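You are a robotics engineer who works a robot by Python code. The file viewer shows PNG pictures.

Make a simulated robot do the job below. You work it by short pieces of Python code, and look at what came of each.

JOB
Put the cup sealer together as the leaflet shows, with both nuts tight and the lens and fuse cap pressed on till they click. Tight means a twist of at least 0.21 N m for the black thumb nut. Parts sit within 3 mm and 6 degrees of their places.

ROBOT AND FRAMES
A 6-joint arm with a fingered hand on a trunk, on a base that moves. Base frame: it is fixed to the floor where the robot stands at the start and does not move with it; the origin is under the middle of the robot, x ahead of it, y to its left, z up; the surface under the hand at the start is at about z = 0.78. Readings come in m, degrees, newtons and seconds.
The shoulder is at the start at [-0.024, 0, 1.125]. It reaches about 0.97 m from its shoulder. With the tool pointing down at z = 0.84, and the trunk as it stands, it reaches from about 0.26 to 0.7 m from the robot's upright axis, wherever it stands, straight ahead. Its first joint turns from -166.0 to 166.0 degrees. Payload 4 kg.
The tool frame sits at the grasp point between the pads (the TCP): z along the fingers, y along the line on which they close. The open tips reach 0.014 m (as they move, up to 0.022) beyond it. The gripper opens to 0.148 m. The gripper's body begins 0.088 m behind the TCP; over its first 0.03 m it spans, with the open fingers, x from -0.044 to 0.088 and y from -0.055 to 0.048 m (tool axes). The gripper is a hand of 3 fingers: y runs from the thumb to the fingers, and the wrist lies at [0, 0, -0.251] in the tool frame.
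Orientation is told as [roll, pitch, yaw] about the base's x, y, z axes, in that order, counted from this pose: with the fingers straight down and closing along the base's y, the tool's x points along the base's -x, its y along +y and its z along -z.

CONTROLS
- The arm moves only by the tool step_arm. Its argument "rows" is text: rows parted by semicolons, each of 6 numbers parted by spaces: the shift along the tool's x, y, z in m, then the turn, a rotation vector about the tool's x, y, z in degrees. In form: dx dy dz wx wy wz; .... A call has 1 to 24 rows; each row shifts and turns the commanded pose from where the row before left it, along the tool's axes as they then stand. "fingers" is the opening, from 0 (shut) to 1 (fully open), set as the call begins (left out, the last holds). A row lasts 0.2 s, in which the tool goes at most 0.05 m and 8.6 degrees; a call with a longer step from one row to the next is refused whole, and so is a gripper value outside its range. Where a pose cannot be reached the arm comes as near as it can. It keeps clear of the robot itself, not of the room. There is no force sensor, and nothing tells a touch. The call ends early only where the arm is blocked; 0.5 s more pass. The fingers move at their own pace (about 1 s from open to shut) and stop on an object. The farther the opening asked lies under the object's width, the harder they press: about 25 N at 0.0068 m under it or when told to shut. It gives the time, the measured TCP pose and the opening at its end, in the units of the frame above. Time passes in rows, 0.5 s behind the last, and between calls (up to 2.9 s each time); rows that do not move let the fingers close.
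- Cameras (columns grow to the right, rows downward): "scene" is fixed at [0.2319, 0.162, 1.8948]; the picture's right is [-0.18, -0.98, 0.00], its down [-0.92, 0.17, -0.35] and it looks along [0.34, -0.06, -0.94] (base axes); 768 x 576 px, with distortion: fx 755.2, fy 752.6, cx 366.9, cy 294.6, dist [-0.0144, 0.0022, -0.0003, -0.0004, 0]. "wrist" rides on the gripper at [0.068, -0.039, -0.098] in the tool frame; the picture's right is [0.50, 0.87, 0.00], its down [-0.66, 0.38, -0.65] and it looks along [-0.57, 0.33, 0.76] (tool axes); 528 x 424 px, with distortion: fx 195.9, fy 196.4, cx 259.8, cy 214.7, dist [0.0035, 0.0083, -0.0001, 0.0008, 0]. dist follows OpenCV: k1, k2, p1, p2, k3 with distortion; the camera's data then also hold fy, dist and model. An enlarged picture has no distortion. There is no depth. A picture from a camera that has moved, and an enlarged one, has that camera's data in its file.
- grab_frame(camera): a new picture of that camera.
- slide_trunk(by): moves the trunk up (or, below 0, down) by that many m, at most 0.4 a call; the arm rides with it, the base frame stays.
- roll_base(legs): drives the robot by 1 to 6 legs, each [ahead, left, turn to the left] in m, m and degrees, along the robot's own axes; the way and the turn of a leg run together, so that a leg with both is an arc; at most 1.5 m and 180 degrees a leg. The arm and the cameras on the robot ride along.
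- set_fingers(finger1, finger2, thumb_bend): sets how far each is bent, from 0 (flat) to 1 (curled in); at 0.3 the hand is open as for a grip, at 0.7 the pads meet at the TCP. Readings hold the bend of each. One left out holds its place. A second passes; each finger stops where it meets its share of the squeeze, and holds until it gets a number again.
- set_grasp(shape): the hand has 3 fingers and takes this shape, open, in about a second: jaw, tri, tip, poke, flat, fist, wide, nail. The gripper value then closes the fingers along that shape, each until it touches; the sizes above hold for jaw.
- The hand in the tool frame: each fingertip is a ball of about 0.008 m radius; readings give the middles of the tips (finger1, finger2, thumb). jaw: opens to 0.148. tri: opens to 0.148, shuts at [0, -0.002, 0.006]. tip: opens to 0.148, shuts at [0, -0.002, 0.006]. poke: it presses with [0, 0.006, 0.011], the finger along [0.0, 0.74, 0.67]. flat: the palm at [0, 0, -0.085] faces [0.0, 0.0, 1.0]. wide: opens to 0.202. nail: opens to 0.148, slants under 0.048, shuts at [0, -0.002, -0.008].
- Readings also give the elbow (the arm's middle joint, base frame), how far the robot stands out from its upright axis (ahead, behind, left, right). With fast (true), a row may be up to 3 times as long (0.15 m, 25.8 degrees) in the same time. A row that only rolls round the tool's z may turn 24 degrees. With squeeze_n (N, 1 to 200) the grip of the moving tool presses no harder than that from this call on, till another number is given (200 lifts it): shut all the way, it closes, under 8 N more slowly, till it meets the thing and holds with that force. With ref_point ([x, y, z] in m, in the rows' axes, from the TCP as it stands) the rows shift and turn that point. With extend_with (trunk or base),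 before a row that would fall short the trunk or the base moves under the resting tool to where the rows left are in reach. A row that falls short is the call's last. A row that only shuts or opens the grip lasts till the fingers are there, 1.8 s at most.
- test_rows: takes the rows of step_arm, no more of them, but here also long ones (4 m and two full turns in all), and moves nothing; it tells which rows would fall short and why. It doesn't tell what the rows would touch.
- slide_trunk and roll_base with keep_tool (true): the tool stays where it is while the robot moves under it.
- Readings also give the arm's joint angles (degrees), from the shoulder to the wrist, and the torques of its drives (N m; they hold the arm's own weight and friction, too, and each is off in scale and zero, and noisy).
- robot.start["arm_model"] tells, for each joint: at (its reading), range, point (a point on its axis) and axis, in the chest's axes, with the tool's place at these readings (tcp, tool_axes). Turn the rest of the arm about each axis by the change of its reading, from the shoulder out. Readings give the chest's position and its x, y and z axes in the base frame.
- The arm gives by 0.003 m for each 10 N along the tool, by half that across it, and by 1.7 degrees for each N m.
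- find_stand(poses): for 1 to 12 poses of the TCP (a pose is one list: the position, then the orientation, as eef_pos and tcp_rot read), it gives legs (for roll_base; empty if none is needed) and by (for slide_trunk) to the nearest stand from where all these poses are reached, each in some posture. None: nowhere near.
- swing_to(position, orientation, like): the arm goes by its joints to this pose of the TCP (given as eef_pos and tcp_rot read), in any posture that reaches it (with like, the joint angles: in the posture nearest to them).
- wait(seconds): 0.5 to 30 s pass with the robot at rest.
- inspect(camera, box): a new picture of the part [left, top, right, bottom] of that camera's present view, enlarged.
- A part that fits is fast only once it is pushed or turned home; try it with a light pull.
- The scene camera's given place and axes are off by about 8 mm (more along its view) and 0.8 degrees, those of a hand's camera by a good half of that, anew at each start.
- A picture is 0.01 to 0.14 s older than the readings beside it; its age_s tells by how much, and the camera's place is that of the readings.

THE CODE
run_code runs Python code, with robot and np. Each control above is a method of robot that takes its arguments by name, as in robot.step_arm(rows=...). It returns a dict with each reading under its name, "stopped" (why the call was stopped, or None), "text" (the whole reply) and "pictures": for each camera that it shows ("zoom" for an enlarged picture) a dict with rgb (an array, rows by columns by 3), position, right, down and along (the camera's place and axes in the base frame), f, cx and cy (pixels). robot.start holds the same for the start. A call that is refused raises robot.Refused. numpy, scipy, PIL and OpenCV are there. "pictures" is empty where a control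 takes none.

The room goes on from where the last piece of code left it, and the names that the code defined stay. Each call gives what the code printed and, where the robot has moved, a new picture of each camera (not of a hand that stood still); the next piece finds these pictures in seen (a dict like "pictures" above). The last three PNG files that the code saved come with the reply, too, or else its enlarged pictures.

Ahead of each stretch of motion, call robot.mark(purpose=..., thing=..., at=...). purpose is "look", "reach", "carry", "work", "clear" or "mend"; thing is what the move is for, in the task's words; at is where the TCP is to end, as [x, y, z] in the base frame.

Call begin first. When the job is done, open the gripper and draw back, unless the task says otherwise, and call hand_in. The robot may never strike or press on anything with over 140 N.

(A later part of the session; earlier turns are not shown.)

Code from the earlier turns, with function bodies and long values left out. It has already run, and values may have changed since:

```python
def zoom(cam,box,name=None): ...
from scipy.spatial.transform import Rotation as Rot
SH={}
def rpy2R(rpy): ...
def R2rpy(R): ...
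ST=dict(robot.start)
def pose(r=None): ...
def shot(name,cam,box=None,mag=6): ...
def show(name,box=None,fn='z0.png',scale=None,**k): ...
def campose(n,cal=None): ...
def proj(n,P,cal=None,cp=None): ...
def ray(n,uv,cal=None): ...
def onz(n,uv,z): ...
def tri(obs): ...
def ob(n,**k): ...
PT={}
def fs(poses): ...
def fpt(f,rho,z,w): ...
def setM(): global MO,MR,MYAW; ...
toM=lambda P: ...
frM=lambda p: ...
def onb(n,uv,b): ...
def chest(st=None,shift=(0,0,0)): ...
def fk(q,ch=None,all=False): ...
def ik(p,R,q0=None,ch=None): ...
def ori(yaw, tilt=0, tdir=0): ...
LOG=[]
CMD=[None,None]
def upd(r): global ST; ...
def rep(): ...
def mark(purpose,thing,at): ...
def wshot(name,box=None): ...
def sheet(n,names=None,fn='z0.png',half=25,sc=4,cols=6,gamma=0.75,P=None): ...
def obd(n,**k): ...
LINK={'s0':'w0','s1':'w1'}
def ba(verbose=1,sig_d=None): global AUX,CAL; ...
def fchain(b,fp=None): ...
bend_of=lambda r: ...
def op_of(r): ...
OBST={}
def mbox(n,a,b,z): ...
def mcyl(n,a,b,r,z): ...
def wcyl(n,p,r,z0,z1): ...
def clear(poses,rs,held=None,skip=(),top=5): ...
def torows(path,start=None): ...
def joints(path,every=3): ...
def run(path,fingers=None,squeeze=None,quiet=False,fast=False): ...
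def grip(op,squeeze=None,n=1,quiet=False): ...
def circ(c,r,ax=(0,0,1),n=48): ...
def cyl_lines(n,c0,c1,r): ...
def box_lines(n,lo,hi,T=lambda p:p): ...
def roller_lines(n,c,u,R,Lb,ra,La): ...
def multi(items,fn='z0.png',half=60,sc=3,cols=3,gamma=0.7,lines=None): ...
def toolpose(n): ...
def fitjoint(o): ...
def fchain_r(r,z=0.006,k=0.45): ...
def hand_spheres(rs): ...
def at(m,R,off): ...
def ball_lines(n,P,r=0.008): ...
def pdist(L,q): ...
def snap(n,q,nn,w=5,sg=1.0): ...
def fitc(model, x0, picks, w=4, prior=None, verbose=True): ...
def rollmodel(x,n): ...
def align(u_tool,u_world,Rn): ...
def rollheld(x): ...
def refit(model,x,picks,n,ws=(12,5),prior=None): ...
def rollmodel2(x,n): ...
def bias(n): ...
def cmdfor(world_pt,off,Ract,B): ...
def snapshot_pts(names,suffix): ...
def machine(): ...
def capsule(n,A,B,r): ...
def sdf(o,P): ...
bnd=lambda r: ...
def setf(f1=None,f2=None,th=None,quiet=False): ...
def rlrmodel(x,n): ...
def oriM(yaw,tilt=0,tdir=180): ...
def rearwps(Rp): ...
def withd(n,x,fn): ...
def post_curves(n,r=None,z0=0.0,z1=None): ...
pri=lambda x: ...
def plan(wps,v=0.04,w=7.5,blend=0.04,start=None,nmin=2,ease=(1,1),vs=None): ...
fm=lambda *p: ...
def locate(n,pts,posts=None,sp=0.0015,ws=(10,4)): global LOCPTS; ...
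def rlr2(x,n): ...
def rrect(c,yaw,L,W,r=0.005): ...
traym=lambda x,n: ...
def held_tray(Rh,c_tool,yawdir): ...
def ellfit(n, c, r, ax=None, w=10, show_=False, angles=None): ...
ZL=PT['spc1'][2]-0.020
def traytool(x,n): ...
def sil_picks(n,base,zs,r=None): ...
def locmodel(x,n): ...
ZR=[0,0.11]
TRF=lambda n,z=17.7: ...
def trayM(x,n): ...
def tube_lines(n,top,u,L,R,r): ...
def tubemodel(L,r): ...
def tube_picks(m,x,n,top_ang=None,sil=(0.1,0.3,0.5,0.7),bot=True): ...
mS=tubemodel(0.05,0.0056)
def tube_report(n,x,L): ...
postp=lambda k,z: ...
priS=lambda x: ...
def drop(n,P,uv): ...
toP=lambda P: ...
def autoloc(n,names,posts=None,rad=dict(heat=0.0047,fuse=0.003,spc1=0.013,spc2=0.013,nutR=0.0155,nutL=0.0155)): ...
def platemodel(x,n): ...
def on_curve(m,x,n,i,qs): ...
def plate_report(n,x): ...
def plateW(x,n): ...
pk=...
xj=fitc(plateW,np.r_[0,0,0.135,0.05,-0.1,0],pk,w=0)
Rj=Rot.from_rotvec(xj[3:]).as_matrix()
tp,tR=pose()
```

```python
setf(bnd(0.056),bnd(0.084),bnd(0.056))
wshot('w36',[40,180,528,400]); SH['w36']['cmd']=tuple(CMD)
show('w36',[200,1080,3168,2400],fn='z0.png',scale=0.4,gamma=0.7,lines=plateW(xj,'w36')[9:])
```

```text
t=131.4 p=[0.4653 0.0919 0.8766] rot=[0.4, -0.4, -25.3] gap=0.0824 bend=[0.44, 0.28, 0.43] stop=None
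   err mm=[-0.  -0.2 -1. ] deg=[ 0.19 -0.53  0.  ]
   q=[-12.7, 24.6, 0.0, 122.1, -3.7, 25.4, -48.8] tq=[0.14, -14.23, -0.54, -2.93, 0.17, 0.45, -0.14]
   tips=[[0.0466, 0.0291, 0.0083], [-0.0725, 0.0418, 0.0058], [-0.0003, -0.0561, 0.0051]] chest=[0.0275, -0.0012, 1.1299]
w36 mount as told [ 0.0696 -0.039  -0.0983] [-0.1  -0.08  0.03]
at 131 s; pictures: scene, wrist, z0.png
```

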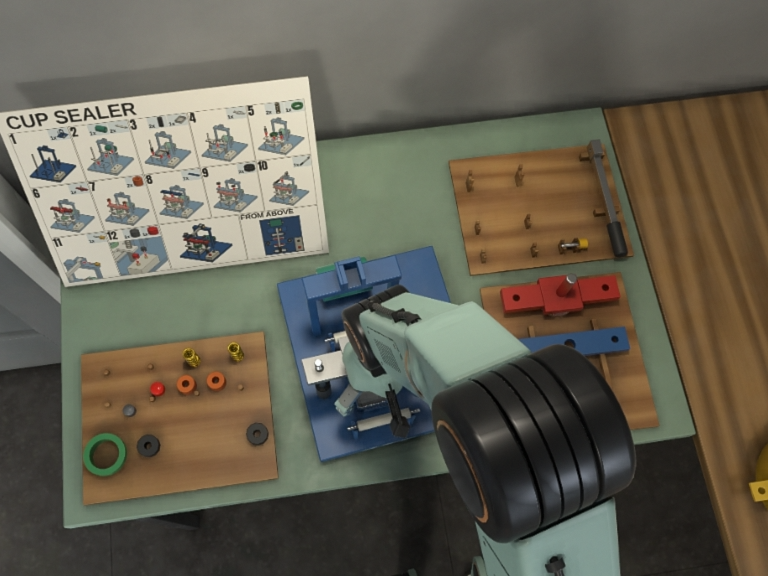

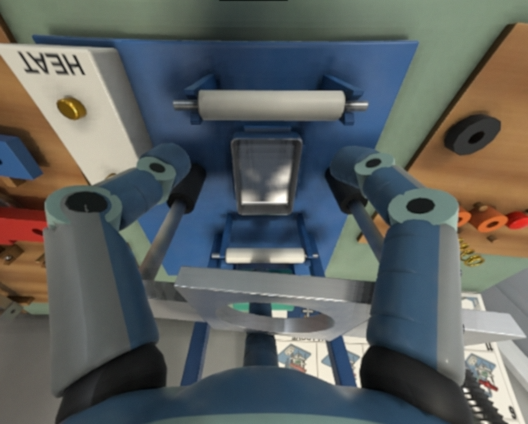

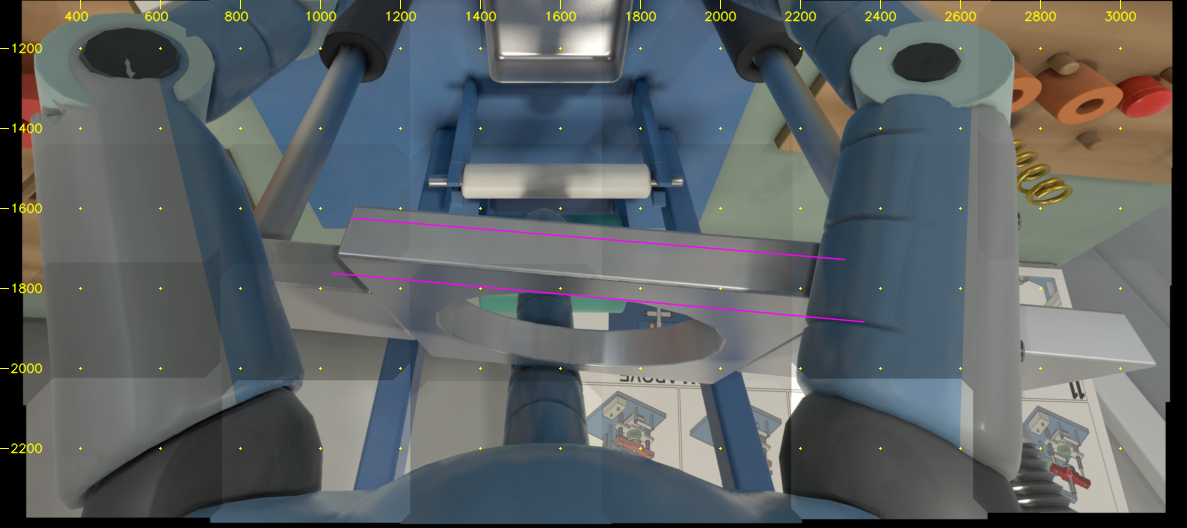

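```python
Rp=oriM(-30)
w1=[(CMD[0]+MR@[0,0.004,0.02],Rp,0.005),(CMD[0]+MR@[0,0.004,0.12],Rp)]
mark('mend','grey plate',fm(0,70,155))
run(plan(w1,vs=[0.01,0.03],ease=(1,0)),quiet=True)
BM=(np.array([-0.001,0.0003,0.0]),np.eye(3))
W=[cmdfor(fm(0,70,z),np.zeros(3),Rp,BM) for z in(203,166)]
run(plan([(*W[0],0.012),W[1]],vs=[0.022,0.014]),fingers=op_of(0.0175))
wshot('w37',[40,100,400,300]); SH['w37']['cmd']=tuple(CMD)
show('w37',[240,600,2400,1800],fn='z0.png',scale=0.52,gamma=0.7,lines=post_curves('w37')+[proj('w37',frM(xj[:3])+np.array([[-17.7,-89.7,4],[-17.7,89.7,4],[17.7,89.7,4],[17.7,-89.7,4],[-17.7,-89.7,4]])/1e3@(MR@Rj).T)])
```

```text
t=135.1 p=[0.477  0.1696 0.9661] rot=[0.3, -0.2, -25.5] gap=0.0219 bend=[0.67, 0.63, 0.64] stop=None
   err mm=[-0.7  1.   0. ] deg=[ 0.18 -0.31 -0.2 ]
   q=[-22.7, 17.9, 0.0, 113.2, -4.4, 41.6, -38.7] tq=[-0.1, -16.3, -0.5, -5.19, -0.1, -0.12, -0.24]
   tips=[[0.0115, 0.0064, 0.0049], [-0.0178, 0.0101, 0.0044], [-0.0002, -0.0166, 0.0045]] chest=[0.0274, -0.0013, 1.1299]
w37 mount as told [ 0.0691 -0.0399 -0.098 ] [ 0.02 -0.    0.08]
at 135 s; pictures: scene, wrist, z0.png
```

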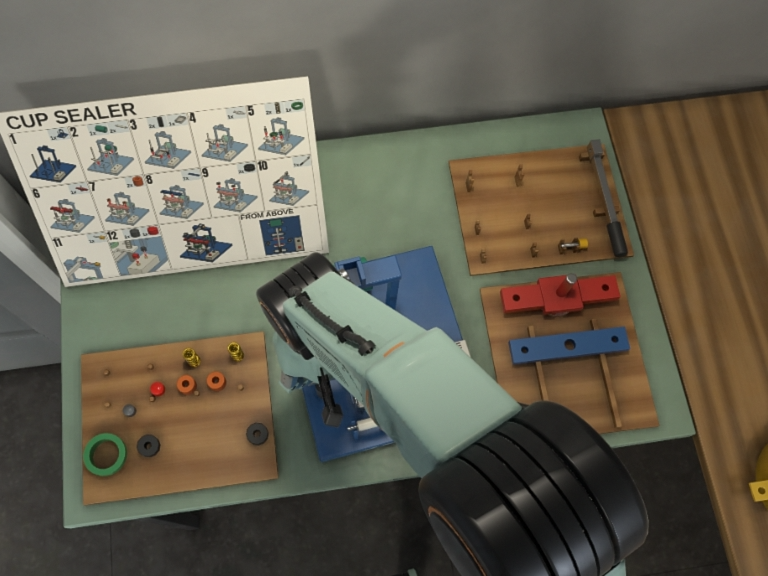

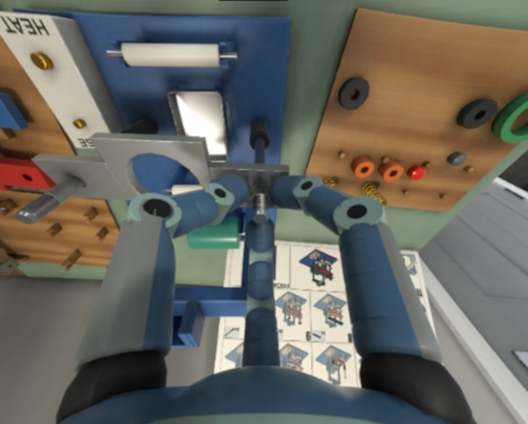

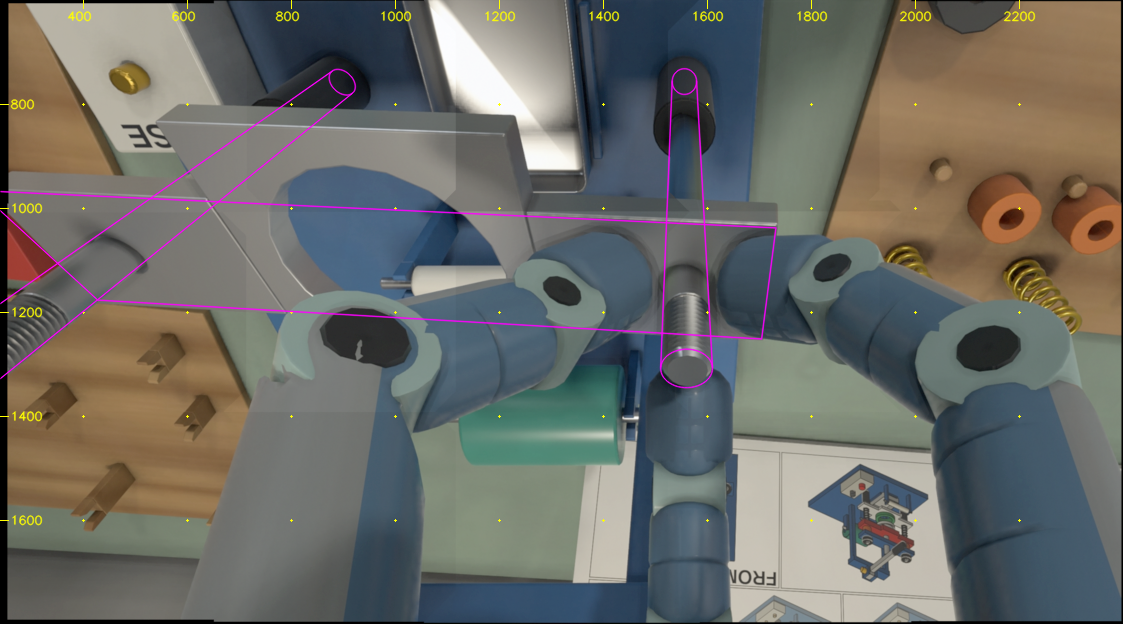

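```python
run(plan([(CMD[0]+MR@[-0.0005,0.0012,-0.004],CMD[1],0.001),(CMD[0]+MR@[-0.0005,0.0012,-0.014],CMD[1])],v=0.003))
```

```text
t=136.8 p=[0.476  0.1697 0.9528] rot=[0.3, -0.2, -25.5] gap=0.018 bend=[0.65, 0.65, 0.65] stop=None
   err mm=[-1.1 -0.   0.7] deg=[ 0.18 -0.31 -0.2 ]
   q=[-22.7, 19.2, 0.0, 113.9, -4.5, 39.6, -38.5] tq=[-0.21, -16.06, -0.43, -5.13, -0.1, -0.15, -0.24]
   tips=[[0.015, 0.0095, 0.0052], [-0.0151, 0.0095, 0.0058], [-0.0005, -0.0179, 0.0064]] chest=[0.0274, -0.0012, 1.1299]
at 137 s; pictures: scene, wrist
```

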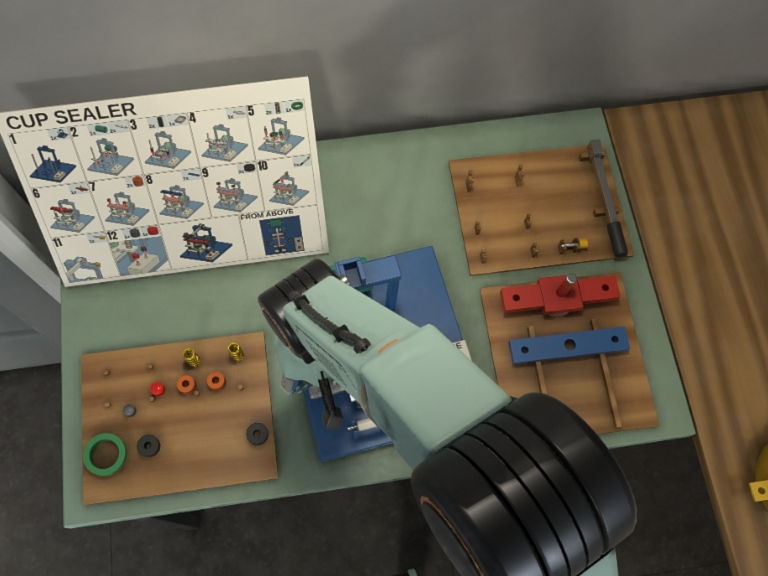

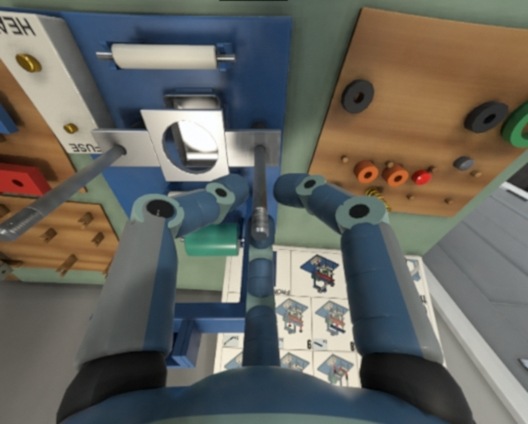

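```python
wshot('w38',[0,20,528,280]); SH['w38']['cmd']=tuple(CMD)
ZR[:]=[0.06,0.17]
locate('w38',[],posts=[[75,90,105,120],[75,90,110,130,145]],ws=(10,4))
def plate_lines(n,z=58):
    T=lambda p:proj(n,frM(np.asarray(p)/1e3)); S,Wd,Ln=35.7,17.7,89.7
    return [T(circ([0,0,z],28)),T([[-S,-S,z],[-S,S,z],[S,S,z],[S,-S,z],[-S,-S,z]]),T([[-Wd,-Ln,z],[-Wd,Ln,z],[Wd,Ln,z],[Wd,-Ln,z],[-Wd,-Ln,z]])]
show('w38',[450,200,1850,1550],fn='z0.png',scale=0.75,gamma=0.8,lines=plate_lines('w38')+TRF('w38')+roller_lines('w38',fm(-71.7,0,55.5),MR[:,1],0.0068,0.075,0.0025,0.104))
show('w38',[1950,400,3168,1400],fn='z1.png',scale=0.9,gamma=0.7)
show('s0',[470,2570,1000,2900],fn='z2.png',scale=2,gamma=0.6)
```

```text
w38 mount as told [ 0.0694 -0.0395 -0.0978] [-0.09 -0.05  0.1 ]
fit [-0.23 -0.07  0.   -0.87  0.37  0.17  4.94] sd [0.34 0.11 1.5  1.82 1.66 2.39 0.03] 
  res [-0.3 -0.5 -0.2  1.  -0.4  0.1  0.4 -0.2 -1.   0.1  0.4  0.3  0.5  0.  -0.2 -0.2  0.2 -0.2 -0.2 -0.   0.  -0.3  0.1  0.1 -0.2]
bias vs cmd [-1.29 -0.12  0.73] [ 0.14 -0.29 -0.19]
at 137 s; pictures: z0.png, z1.png, z2.png
```

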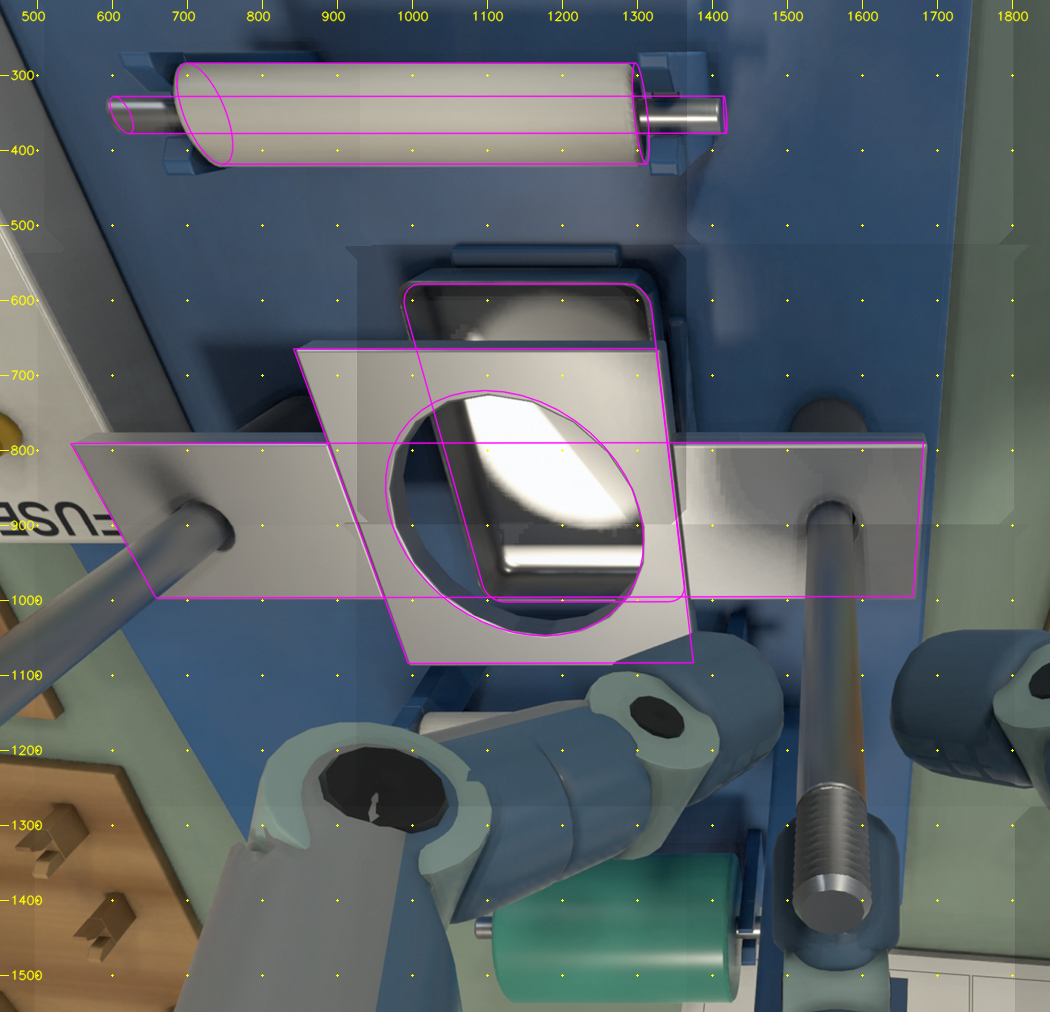

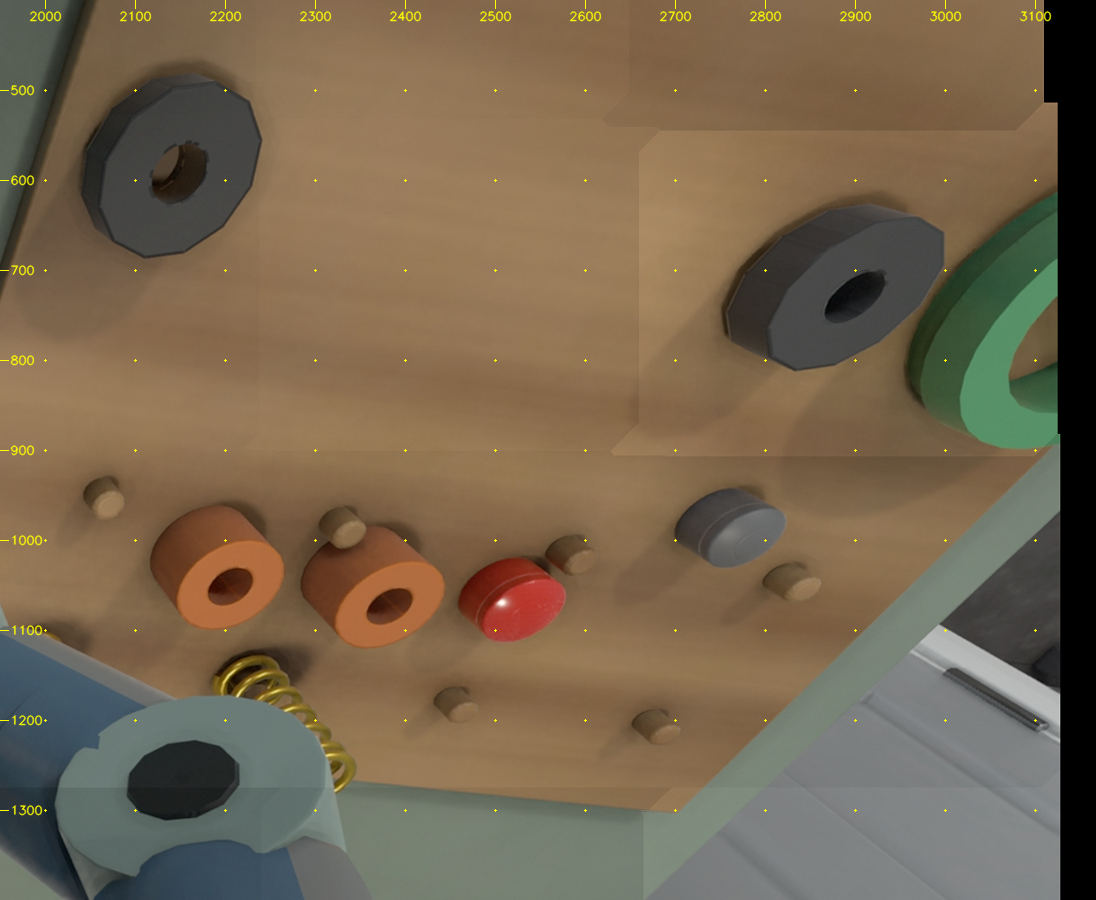

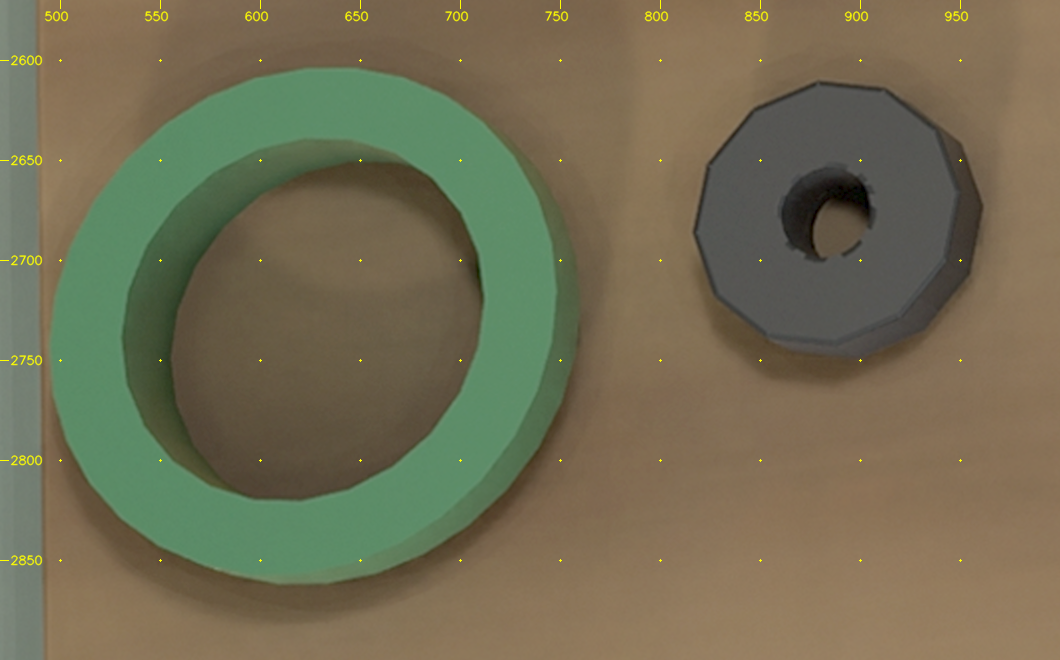

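```python
mbox('plateW',(-17.7,17.7),(-89.7,89.7),(50,58)); mbox('plateS',(-35.7,35.7),(-35.7,35.7),(50,58))
def ringm(x,n): return [proj(n,circ(x[:3],x[3])),proj(n,circ(x[:3],x[4])),proj(n,circ(x[:3]-[0,0,x[5]],x[3])),proj(n,circ(x[:3]-[0,0,x[6]],x[4]))]
pk=[('s0',0,q) for q in[(635,2603),(720,2637),(748,2715),(700,2821),(520,2800),(495,2740),(530,2653)]]+[('s0',1,q) for q in[(635,2639),(700,2675),(711,2720),(680,2790),(615,2820),(545,2785),(531,2735),(565,2665)]]+[('s0',2,q) for q in[(759,2725),(735,2800),(690,2843)]]+[('s0',3,q) for q in[(555,2750),(580,2685),(650,2651)]]
pk+=[('w15',0,q) for q in[(700,170),(830,318),(1000,373),(1150,300)]]+[('w15',1,q) for q in[(830,170),(950,260),(1060,230)]]+[('w38',0,q) for q in[(3016,845),(3080,898),(3060,745)]]+[('w38',2,q) for q in[(2972,810),(3010,715)]]
c=onz('s0',(622,2730),ZL+0.018)
xg=fitc(ringm,np.r_[c,0.03,0.0215,0.010,0.018],pk,w=4); print(xg[2]-ZL)
show('w22',[2780,120,3168,560],fn='z1.png',scale=2,gamma=0.6,lines=ringm(xg,'w22'))
show('w38',[2880,550,3168,950],fn='z0.png',scale=2,gamma=0.6,lines=ringm(xg,'w38'))
show('w22',[1900,840,2360,1060],fn='z2.png',scale=2.5,gamma=0.7,lines=sum([cyl_lines('w22',np.r_[PT[a][:2],ZL],PT[a],0.0085) for a in('sprL','sprR')],[]))
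print(PT['sprL'],PT['sprR'],ZL)
```

```text
fit [442.32 494.01 806.34  29.91  21.4    9.8   17.11] sd [0.07 0.12 0.23 0.09 0.08 0.43 0.64] 
  res [ -0.2  -0.7  -0.3  -0.2 -11.5   1.2   0.9  -0.5  -0.8  -0.7  -0.7  -0.1   0.9   0.9   0.3  -0.6  -0.3  -0.    0.4  -0.1  -0.5  -0.6   1.2   0.2  16.3 -26.4
  -0.    4.4  -2.1  -0.3  -1.6  -1.2  18.3]
0.017520089345550827
[0.5613 0.3546 0.8355] [0.5587 0.2886 0.8355] 0.7888193286039361
at 137 s; pictures: z1.png, z0.png, z2.png
```

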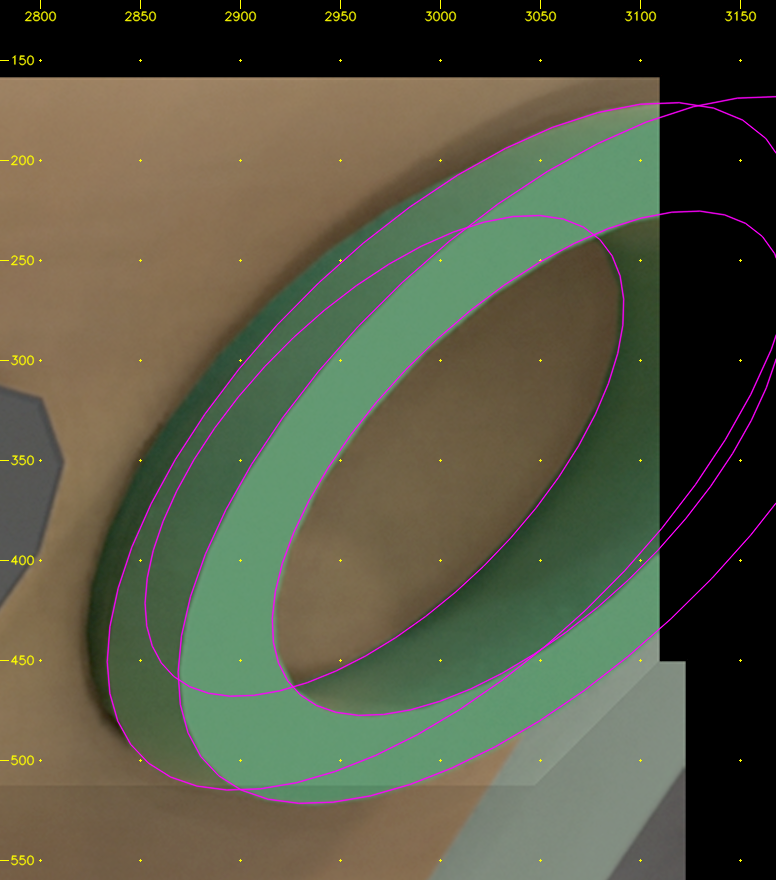

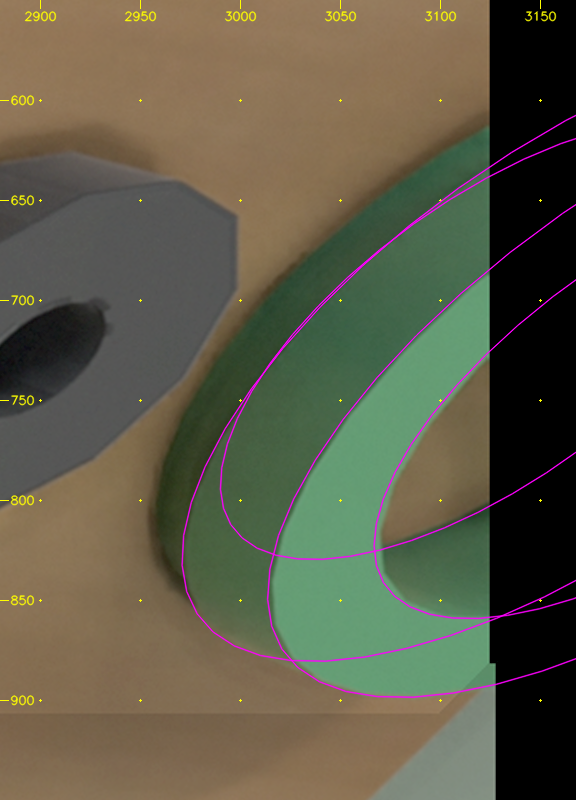

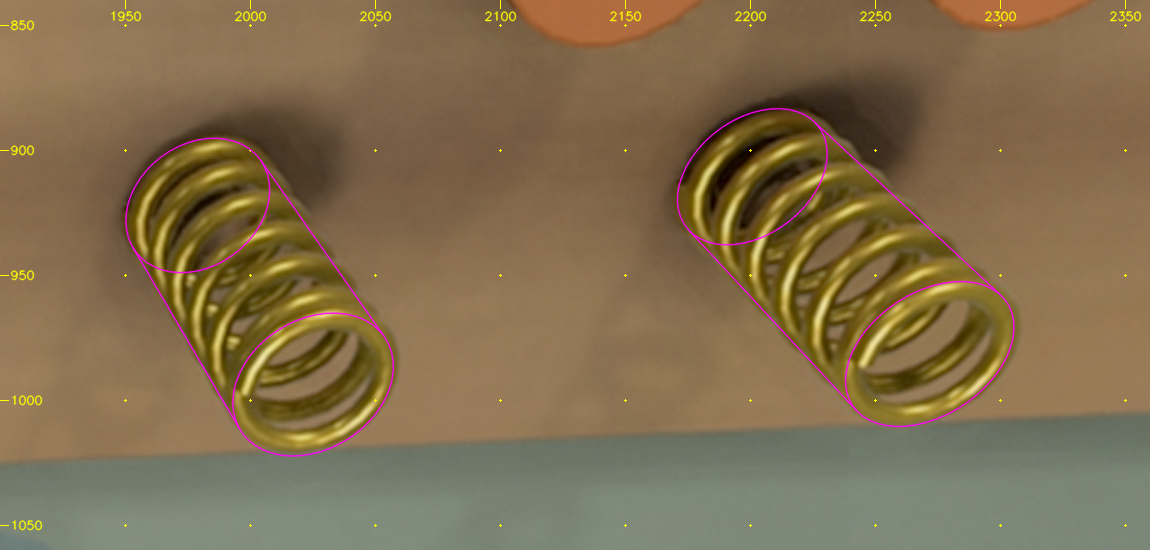

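```python
import inspect as _i
import linecache
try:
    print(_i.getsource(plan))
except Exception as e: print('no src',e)
import dis
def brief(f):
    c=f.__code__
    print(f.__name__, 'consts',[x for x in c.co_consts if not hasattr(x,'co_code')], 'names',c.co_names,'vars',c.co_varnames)
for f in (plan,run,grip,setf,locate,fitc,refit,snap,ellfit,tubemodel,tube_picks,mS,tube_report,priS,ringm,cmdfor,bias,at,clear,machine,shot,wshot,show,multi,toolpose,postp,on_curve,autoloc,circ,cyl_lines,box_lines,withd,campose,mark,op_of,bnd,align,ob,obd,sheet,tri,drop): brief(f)
print(list(SH.keys())); print([o[0] if isinstance(o,(tuple,list)) else o for o in (OBST if not isinstance(OBST,dict) else OBST.keys())])
print(xg)
```

```text
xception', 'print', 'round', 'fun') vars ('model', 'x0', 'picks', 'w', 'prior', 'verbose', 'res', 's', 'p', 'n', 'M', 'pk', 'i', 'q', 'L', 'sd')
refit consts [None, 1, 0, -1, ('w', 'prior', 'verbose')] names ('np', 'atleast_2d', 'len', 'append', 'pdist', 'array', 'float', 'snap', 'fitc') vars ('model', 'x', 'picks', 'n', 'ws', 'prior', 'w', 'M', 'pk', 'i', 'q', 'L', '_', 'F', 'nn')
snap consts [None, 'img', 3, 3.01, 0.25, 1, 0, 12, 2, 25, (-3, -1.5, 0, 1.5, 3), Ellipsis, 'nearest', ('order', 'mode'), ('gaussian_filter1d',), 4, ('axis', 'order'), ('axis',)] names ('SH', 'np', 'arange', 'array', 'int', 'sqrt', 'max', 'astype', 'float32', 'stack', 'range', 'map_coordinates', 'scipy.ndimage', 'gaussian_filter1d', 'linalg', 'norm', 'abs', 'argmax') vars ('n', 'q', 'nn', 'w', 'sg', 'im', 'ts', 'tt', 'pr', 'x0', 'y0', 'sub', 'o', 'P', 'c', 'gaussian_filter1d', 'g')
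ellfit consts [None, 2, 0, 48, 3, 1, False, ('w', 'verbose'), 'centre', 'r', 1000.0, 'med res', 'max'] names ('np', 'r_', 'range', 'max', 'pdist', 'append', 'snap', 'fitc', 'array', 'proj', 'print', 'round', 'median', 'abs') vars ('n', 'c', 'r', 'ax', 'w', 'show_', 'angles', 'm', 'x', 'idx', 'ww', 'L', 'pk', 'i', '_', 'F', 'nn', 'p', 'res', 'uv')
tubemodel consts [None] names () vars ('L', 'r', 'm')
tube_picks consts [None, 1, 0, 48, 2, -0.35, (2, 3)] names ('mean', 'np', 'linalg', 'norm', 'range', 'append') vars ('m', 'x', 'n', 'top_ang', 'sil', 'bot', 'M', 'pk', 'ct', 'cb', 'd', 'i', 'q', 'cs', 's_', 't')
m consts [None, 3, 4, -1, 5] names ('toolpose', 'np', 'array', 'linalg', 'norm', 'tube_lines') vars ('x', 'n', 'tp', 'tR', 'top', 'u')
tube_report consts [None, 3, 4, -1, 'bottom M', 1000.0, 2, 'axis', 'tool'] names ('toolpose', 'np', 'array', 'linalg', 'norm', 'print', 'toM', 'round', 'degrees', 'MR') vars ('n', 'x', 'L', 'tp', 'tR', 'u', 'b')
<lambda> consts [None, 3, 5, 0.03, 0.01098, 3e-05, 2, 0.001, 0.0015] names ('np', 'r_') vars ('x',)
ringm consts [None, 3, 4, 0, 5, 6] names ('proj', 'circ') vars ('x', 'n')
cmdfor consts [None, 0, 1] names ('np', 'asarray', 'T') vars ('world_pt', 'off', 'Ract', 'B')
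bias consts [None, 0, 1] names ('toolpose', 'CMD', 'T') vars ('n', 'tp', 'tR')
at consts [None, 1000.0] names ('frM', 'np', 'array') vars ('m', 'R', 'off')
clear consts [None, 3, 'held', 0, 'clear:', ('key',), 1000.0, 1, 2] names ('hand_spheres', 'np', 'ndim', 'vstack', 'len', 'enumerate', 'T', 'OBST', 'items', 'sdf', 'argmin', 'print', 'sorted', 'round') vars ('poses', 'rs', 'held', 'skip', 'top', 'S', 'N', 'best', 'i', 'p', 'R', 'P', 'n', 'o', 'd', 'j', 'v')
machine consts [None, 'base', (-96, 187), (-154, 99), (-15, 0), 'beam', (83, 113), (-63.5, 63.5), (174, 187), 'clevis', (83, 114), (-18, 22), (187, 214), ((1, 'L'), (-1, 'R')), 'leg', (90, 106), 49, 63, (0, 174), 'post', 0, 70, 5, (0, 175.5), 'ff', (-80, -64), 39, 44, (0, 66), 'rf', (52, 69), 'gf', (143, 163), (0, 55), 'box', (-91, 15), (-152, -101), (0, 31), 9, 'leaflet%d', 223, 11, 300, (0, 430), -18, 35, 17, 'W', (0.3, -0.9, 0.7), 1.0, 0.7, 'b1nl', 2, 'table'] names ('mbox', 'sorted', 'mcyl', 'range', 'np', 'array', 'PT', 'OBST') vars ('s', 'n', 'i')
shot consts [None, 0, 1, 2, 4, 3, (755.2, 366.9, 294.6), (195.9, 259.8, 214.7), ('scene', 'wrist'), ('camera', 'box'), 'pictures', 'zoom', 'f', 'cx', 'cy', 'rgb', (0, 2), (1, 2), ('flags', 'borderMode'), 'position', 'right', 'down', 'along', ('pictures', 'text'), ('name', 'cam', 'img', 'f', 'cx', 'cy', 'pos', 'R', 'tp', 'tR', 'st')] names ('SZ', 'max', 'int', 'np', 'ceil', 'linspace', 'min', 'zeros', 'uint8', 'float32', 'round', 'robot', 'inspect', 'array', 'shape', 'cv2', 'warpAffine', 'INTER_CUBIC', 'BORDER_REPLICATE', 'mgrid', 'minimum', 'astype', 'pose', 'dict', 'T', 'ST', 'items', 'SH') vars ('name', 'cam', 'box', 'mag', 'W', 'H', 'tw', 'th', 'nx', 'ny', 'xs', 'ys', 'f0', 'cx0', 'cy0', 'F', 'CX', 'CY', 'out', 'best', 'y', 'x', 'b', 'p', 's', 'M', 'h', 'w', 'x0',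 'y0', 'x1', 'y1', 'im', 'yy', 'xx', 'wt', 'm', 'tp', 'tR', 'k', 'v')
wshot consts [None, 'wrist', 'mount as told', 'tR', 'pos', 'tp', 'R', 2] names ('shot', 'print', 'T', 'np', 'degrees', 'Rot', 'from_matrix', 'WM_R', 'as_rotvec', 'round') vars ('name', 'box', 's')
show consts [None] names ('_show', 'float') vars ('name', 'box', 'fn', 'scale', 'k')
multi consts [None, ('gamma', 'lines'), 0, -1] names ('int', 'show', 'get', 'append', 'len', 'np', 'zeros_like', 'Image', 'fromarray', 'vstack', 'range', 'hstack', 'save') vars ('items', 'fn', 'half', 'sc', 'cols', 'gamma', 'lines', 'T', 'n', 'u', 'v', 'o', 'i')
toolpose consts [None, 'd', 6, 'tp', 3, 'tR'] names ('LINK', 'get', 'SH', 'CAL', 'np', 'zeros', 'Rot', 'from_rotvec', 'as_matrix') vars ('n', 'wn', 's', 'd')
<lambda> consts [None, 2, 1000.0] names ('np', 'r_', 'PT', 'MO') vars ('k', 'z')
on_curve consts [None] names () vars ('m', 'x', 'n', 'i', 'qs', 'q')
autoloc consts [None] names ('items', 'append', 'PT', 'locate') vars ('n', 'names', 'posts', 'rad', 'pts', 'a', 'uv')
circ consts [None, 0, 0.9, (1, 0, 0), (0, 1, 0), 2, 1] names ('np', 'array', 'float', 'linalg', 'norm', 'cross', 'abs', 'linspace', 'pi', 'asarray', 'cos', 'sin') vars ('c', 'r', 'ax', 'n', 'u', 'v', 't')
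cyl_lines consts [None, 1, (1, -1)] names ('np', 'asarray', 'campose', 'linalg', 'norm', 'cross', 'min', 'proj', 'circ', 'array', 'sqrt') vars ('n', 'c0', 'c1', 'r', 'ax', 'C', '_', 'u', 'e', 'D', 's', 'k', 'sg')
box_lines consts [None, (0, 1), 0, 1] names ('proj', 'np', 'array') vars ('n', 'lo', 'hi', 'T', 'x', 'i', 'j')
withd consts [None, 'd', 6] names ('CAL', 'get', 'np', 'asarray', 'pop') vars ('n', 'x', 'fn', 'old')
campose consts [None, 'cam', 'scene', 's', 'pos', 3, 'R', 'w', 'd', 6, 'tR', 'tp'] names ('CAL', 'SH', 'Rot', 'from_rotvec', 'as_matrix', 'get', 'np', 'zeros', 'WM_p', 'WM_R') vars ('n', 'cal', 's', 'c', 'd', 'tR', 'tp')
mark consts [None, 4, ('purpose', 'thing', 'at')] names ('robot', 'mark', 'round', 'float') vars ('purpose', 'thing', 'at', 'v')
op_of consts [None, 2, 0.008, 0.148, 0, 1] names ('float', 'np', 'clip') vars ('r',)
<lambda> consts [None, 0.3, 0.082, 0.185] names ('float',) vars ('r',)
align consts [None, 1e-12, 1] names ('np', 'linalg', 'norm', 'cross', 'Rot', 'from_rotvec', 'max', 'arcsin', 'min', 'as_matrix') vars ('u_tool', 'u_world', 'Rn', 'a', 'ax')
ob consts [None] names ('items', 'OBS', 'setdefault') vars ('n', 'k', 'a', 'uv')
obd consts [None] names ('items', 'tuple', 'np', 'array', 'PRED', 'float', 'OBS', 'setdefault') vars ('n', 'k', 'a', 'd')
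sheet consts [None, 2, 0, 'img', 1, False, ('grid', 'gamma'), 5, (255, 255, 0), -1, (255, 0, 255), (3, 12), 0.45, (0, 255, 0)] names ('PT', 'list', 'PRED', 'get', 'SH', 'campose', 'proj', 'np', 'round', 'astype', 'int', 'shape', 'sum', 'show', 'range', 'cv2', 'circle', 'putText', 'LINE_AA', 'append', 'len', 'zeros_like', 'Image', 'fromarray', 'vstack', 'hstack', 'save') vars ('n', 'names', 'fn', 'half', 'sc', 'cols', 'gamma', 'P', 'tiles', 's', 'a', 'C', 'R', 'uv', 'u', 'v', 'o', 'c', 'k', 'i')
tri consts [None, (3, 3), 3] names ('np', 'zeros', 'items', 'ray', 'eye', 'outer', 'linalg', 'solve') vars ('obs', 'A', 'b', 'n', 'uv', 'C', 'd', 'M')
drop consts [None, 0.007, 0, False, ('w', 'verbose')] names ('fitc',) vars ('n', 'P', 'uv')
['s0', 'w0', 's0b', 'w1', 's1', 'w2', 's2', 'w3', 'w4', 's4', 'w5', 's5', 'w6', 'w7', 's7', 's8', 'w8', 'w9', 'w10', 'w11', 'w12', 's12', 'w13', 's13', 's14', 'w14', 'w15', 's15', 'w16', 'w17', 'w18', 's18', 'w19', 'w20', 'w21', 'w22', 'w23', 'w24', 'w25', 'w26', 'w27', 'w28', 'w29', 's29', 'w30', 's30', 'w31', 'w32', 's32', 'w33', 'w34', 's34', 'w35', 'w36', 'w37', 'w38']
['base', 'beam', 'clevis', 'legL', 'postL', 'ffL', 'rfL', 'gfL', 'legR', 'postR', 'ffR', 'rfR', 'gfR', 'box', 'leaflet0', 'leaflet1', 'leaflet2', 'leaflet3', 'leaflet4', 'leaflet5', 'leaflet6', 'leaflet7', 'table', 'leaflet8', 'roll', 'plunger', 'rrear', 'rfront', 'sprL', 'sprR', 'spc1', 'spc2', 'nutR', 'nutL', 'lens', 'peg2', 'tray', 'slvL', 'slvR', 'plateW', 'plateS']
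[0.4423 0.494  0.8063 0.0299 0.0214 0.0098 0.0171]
at 137 s; pictures: none, as the robot has not moved
```

```python
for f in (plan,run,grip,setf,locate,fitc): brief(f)
import io,contextlib
for f in (locate,):
    s=io.StringIO()
    with contextlib.redirect_stdout(s): dis.dis(f)
    L=[l.split(None,2)[-1] if len(l.split())>2 else l for l in s.getvalue().splitlines()]
    import re
    print(' '.join(re.findall(r'\((.*)\)',l)[0] for l in s.getvalue().splitlines() if '(' in l)[:2500])
print(SH['s0']['img'].shape, SH['w38']['img'].shape, OBST['sprL'], OBST['plateW'])
```

```text
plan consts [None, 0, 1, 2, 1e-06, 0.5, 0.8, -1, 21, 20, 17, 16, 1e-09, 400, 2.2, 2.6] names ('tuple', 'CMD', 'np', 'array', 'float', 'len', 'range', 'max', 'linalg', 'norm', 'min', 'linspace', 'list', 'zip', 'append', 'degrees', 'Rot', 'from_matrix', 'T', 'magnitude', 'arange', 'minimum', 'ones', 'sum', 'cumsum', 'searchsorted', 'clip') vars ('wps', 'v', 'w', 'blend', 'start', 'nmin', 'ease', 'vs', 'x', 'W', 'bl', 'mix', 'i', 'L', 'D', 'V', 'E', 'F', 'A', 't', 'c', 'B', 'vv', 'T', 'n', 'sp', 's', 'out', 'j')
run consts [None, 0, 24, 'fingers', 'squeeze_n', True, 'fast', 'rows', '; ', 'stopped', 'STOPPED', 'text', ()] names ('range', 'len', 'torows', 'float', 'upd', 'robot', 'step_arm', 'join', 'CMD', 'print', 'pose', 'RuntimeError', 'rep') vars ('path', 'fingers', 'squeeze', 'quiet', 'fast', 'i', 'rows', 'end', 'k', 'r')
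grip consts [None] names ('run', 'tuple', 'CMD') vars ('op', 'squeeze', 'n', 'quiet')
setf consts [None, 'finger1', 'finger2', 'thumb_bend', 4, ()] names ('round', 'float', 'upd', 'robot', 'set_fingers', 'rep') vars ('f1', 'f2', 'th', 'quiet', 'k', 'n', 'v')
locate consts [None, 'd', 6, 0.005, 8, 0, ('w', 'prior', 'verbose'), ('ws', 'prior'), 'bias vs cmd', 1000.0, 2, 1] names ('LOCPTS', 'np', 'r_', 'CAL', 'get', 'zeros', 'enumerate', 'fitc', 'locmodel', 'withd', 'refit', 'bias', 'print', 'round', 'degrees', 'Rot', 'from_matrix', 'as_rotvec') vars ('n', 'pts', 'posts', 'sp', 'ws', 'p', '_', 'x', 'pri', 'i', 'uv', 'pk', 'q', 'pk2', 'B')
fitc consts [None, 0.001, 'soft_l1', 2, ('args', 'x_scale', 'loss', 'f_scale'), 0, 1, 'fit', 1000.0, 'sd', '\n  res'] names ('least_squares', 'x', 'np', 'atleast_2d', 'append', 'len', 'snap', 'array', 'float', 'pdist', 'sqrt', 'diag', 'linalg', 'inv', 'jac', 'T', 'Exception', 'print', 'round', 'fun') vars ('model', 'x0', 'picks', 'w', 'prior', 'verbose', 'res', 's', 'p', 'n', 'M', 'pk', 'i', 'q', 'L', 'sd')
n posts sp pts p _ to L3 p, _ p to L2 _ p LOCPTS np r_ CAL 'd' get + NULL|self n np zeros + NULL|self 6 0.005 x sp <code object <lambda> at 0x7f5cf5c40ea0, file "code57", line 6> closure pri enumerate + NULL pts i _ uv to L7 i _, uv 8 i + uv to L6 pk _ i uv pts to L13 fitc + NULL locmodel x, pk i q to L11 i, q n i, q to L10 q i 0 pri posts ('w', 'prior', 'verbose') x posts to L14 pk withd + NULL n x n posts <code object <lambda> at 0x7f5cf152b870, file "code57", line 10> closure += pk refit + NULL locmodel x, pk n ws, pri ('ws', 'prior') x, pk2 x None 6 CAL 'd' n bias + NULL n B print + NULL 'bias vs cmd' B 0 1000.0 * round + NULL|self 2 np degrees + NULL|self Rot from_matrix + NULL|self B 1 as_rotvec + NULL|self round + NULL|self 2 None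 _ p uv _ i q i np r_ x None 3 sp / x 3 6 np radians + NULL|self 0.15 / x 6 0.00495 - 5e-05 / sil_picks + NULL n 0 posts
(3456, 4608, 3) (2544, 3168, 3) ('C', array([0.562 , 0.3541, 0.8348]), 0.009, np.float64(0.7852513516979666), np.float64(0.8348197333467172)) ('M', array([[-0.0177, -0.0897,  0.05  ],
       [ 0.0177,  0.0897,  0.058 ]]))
at 137 s; pictures: none, as the robot has not moved
```

```python
shot('s38','scene')
LINK['s38']='w38'
show('s38',None,'z0.png',scale=0.33,grid=True,gamma=0.8)
show('w38',None,'z1.png',scale=0.45,gamma=0.8)
```

```text
at 137 s; pictures: z0.png, z1.png
```

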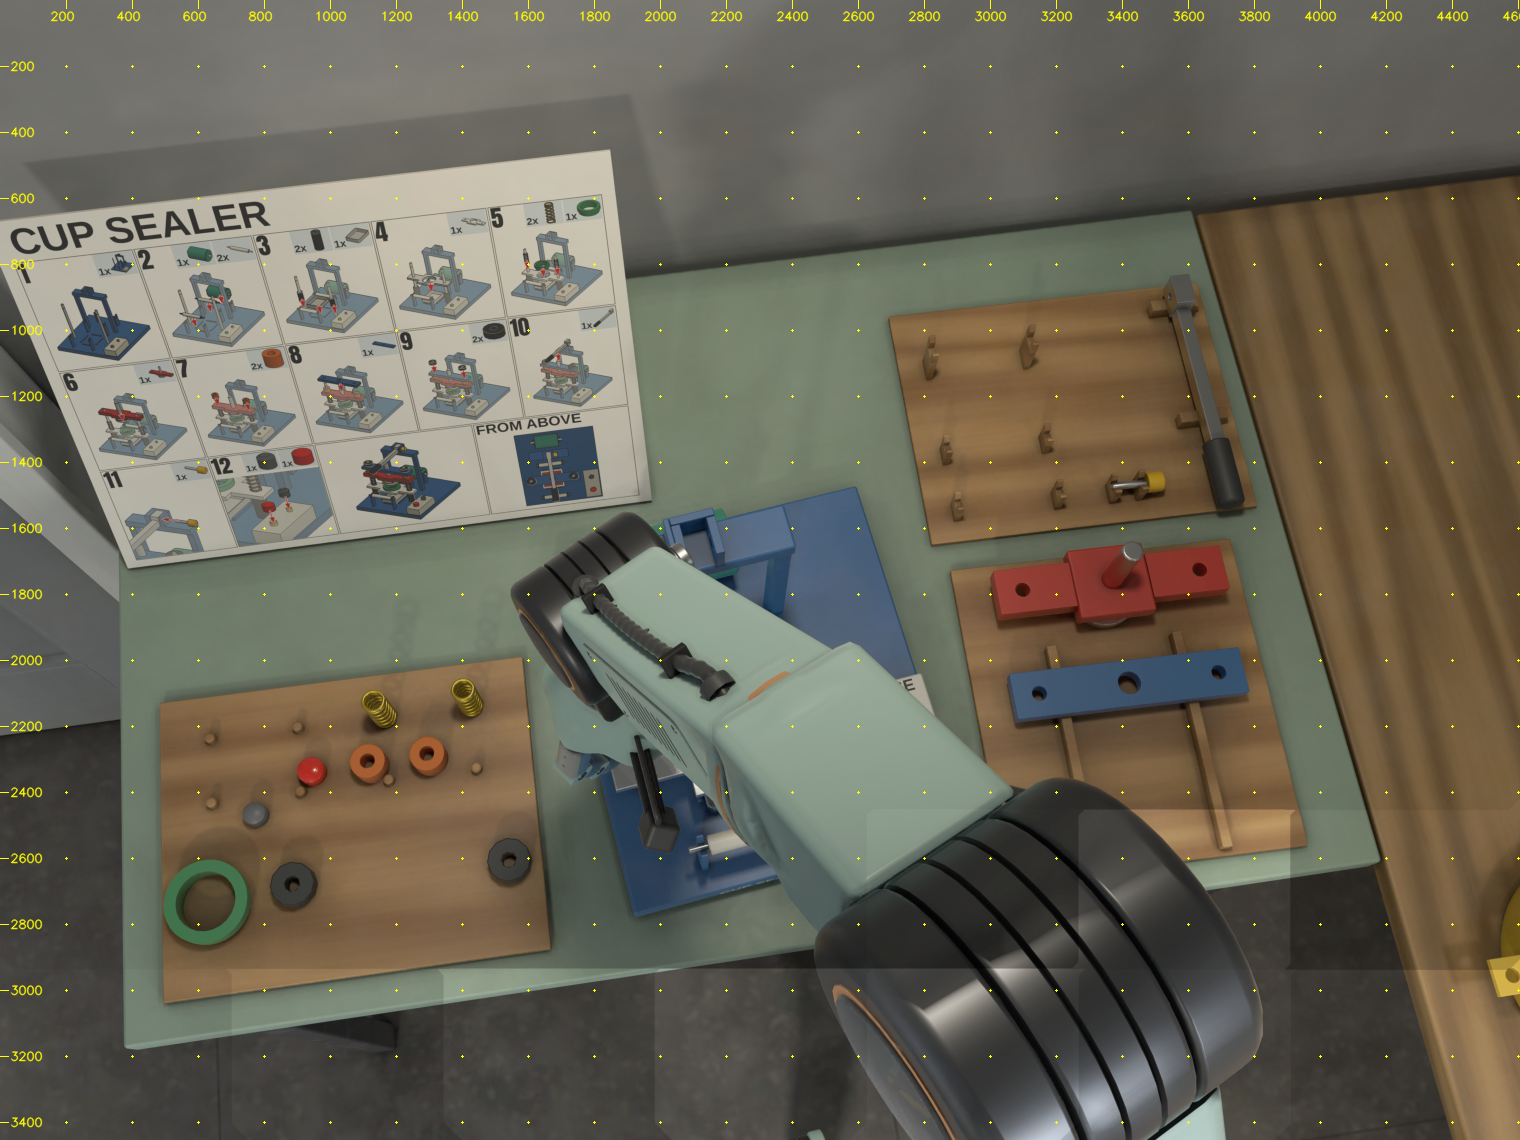

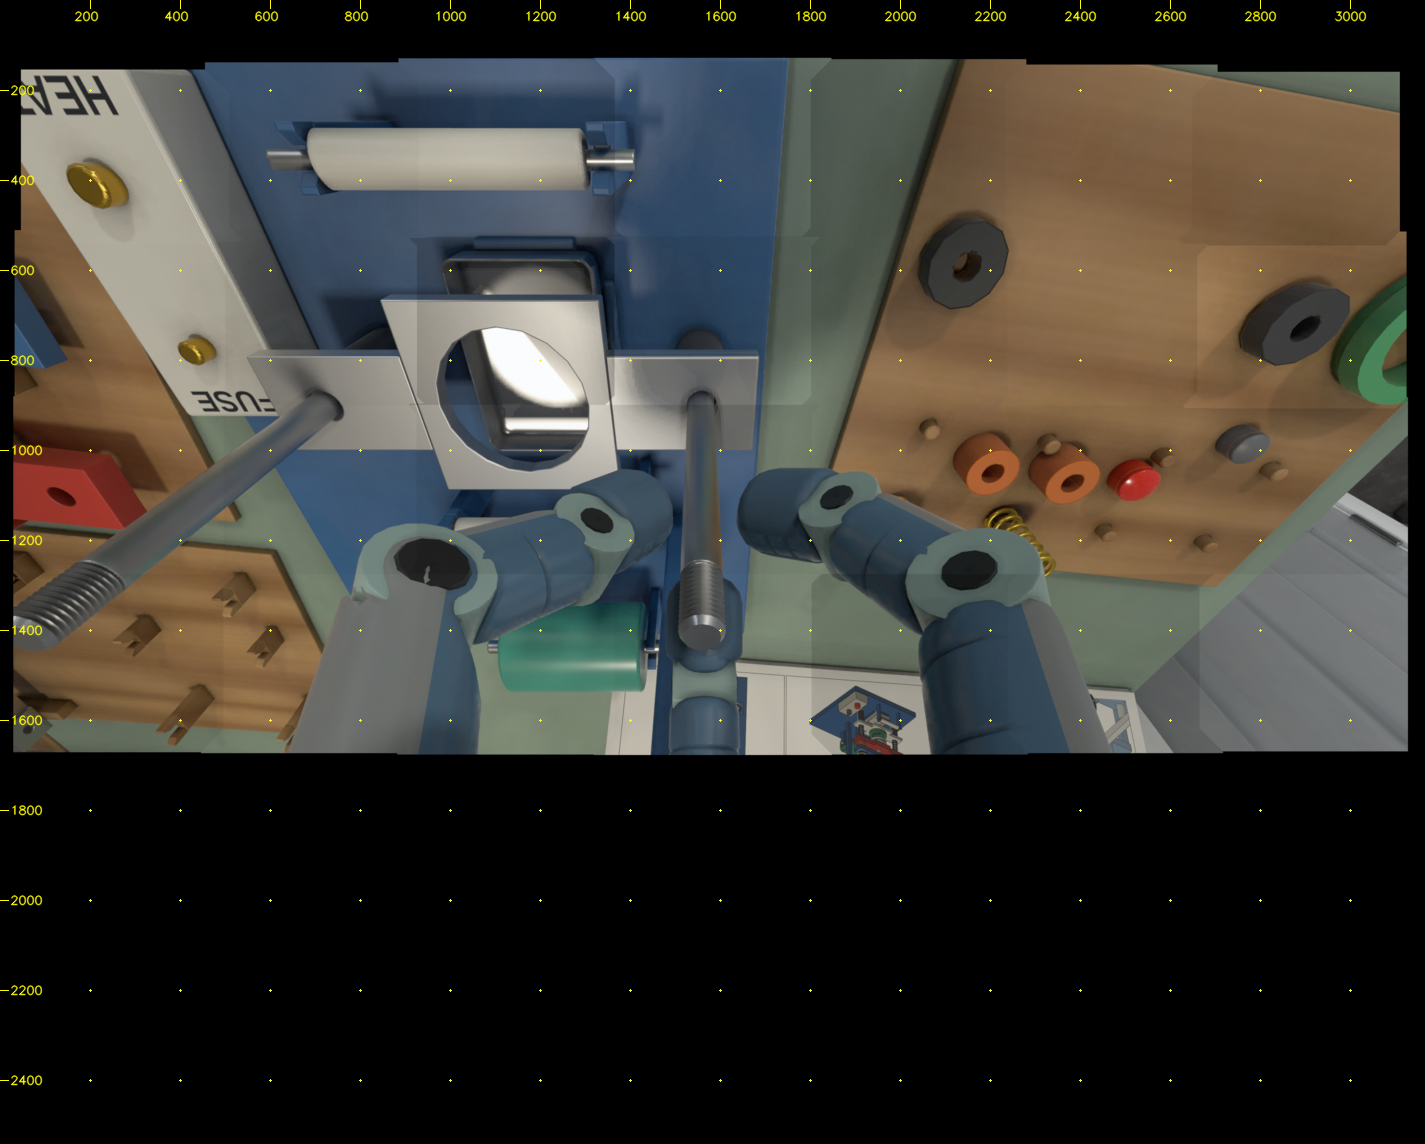

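```python
show('s38',(1450,570,1900,960),'z0.png',scale=3,grid=False,gamma=0.8)
show('s38',(150,1020,1100,1720),'z1.png',scale=1.6,grid=False,gamma=0.8)
show('s38',(900,920,2000,1620),'z2.png',scale=1.4,grid=False,gamma=0.8)
```

```text
at 137 s; pictures: z0.png, z1.png, z2.png
```

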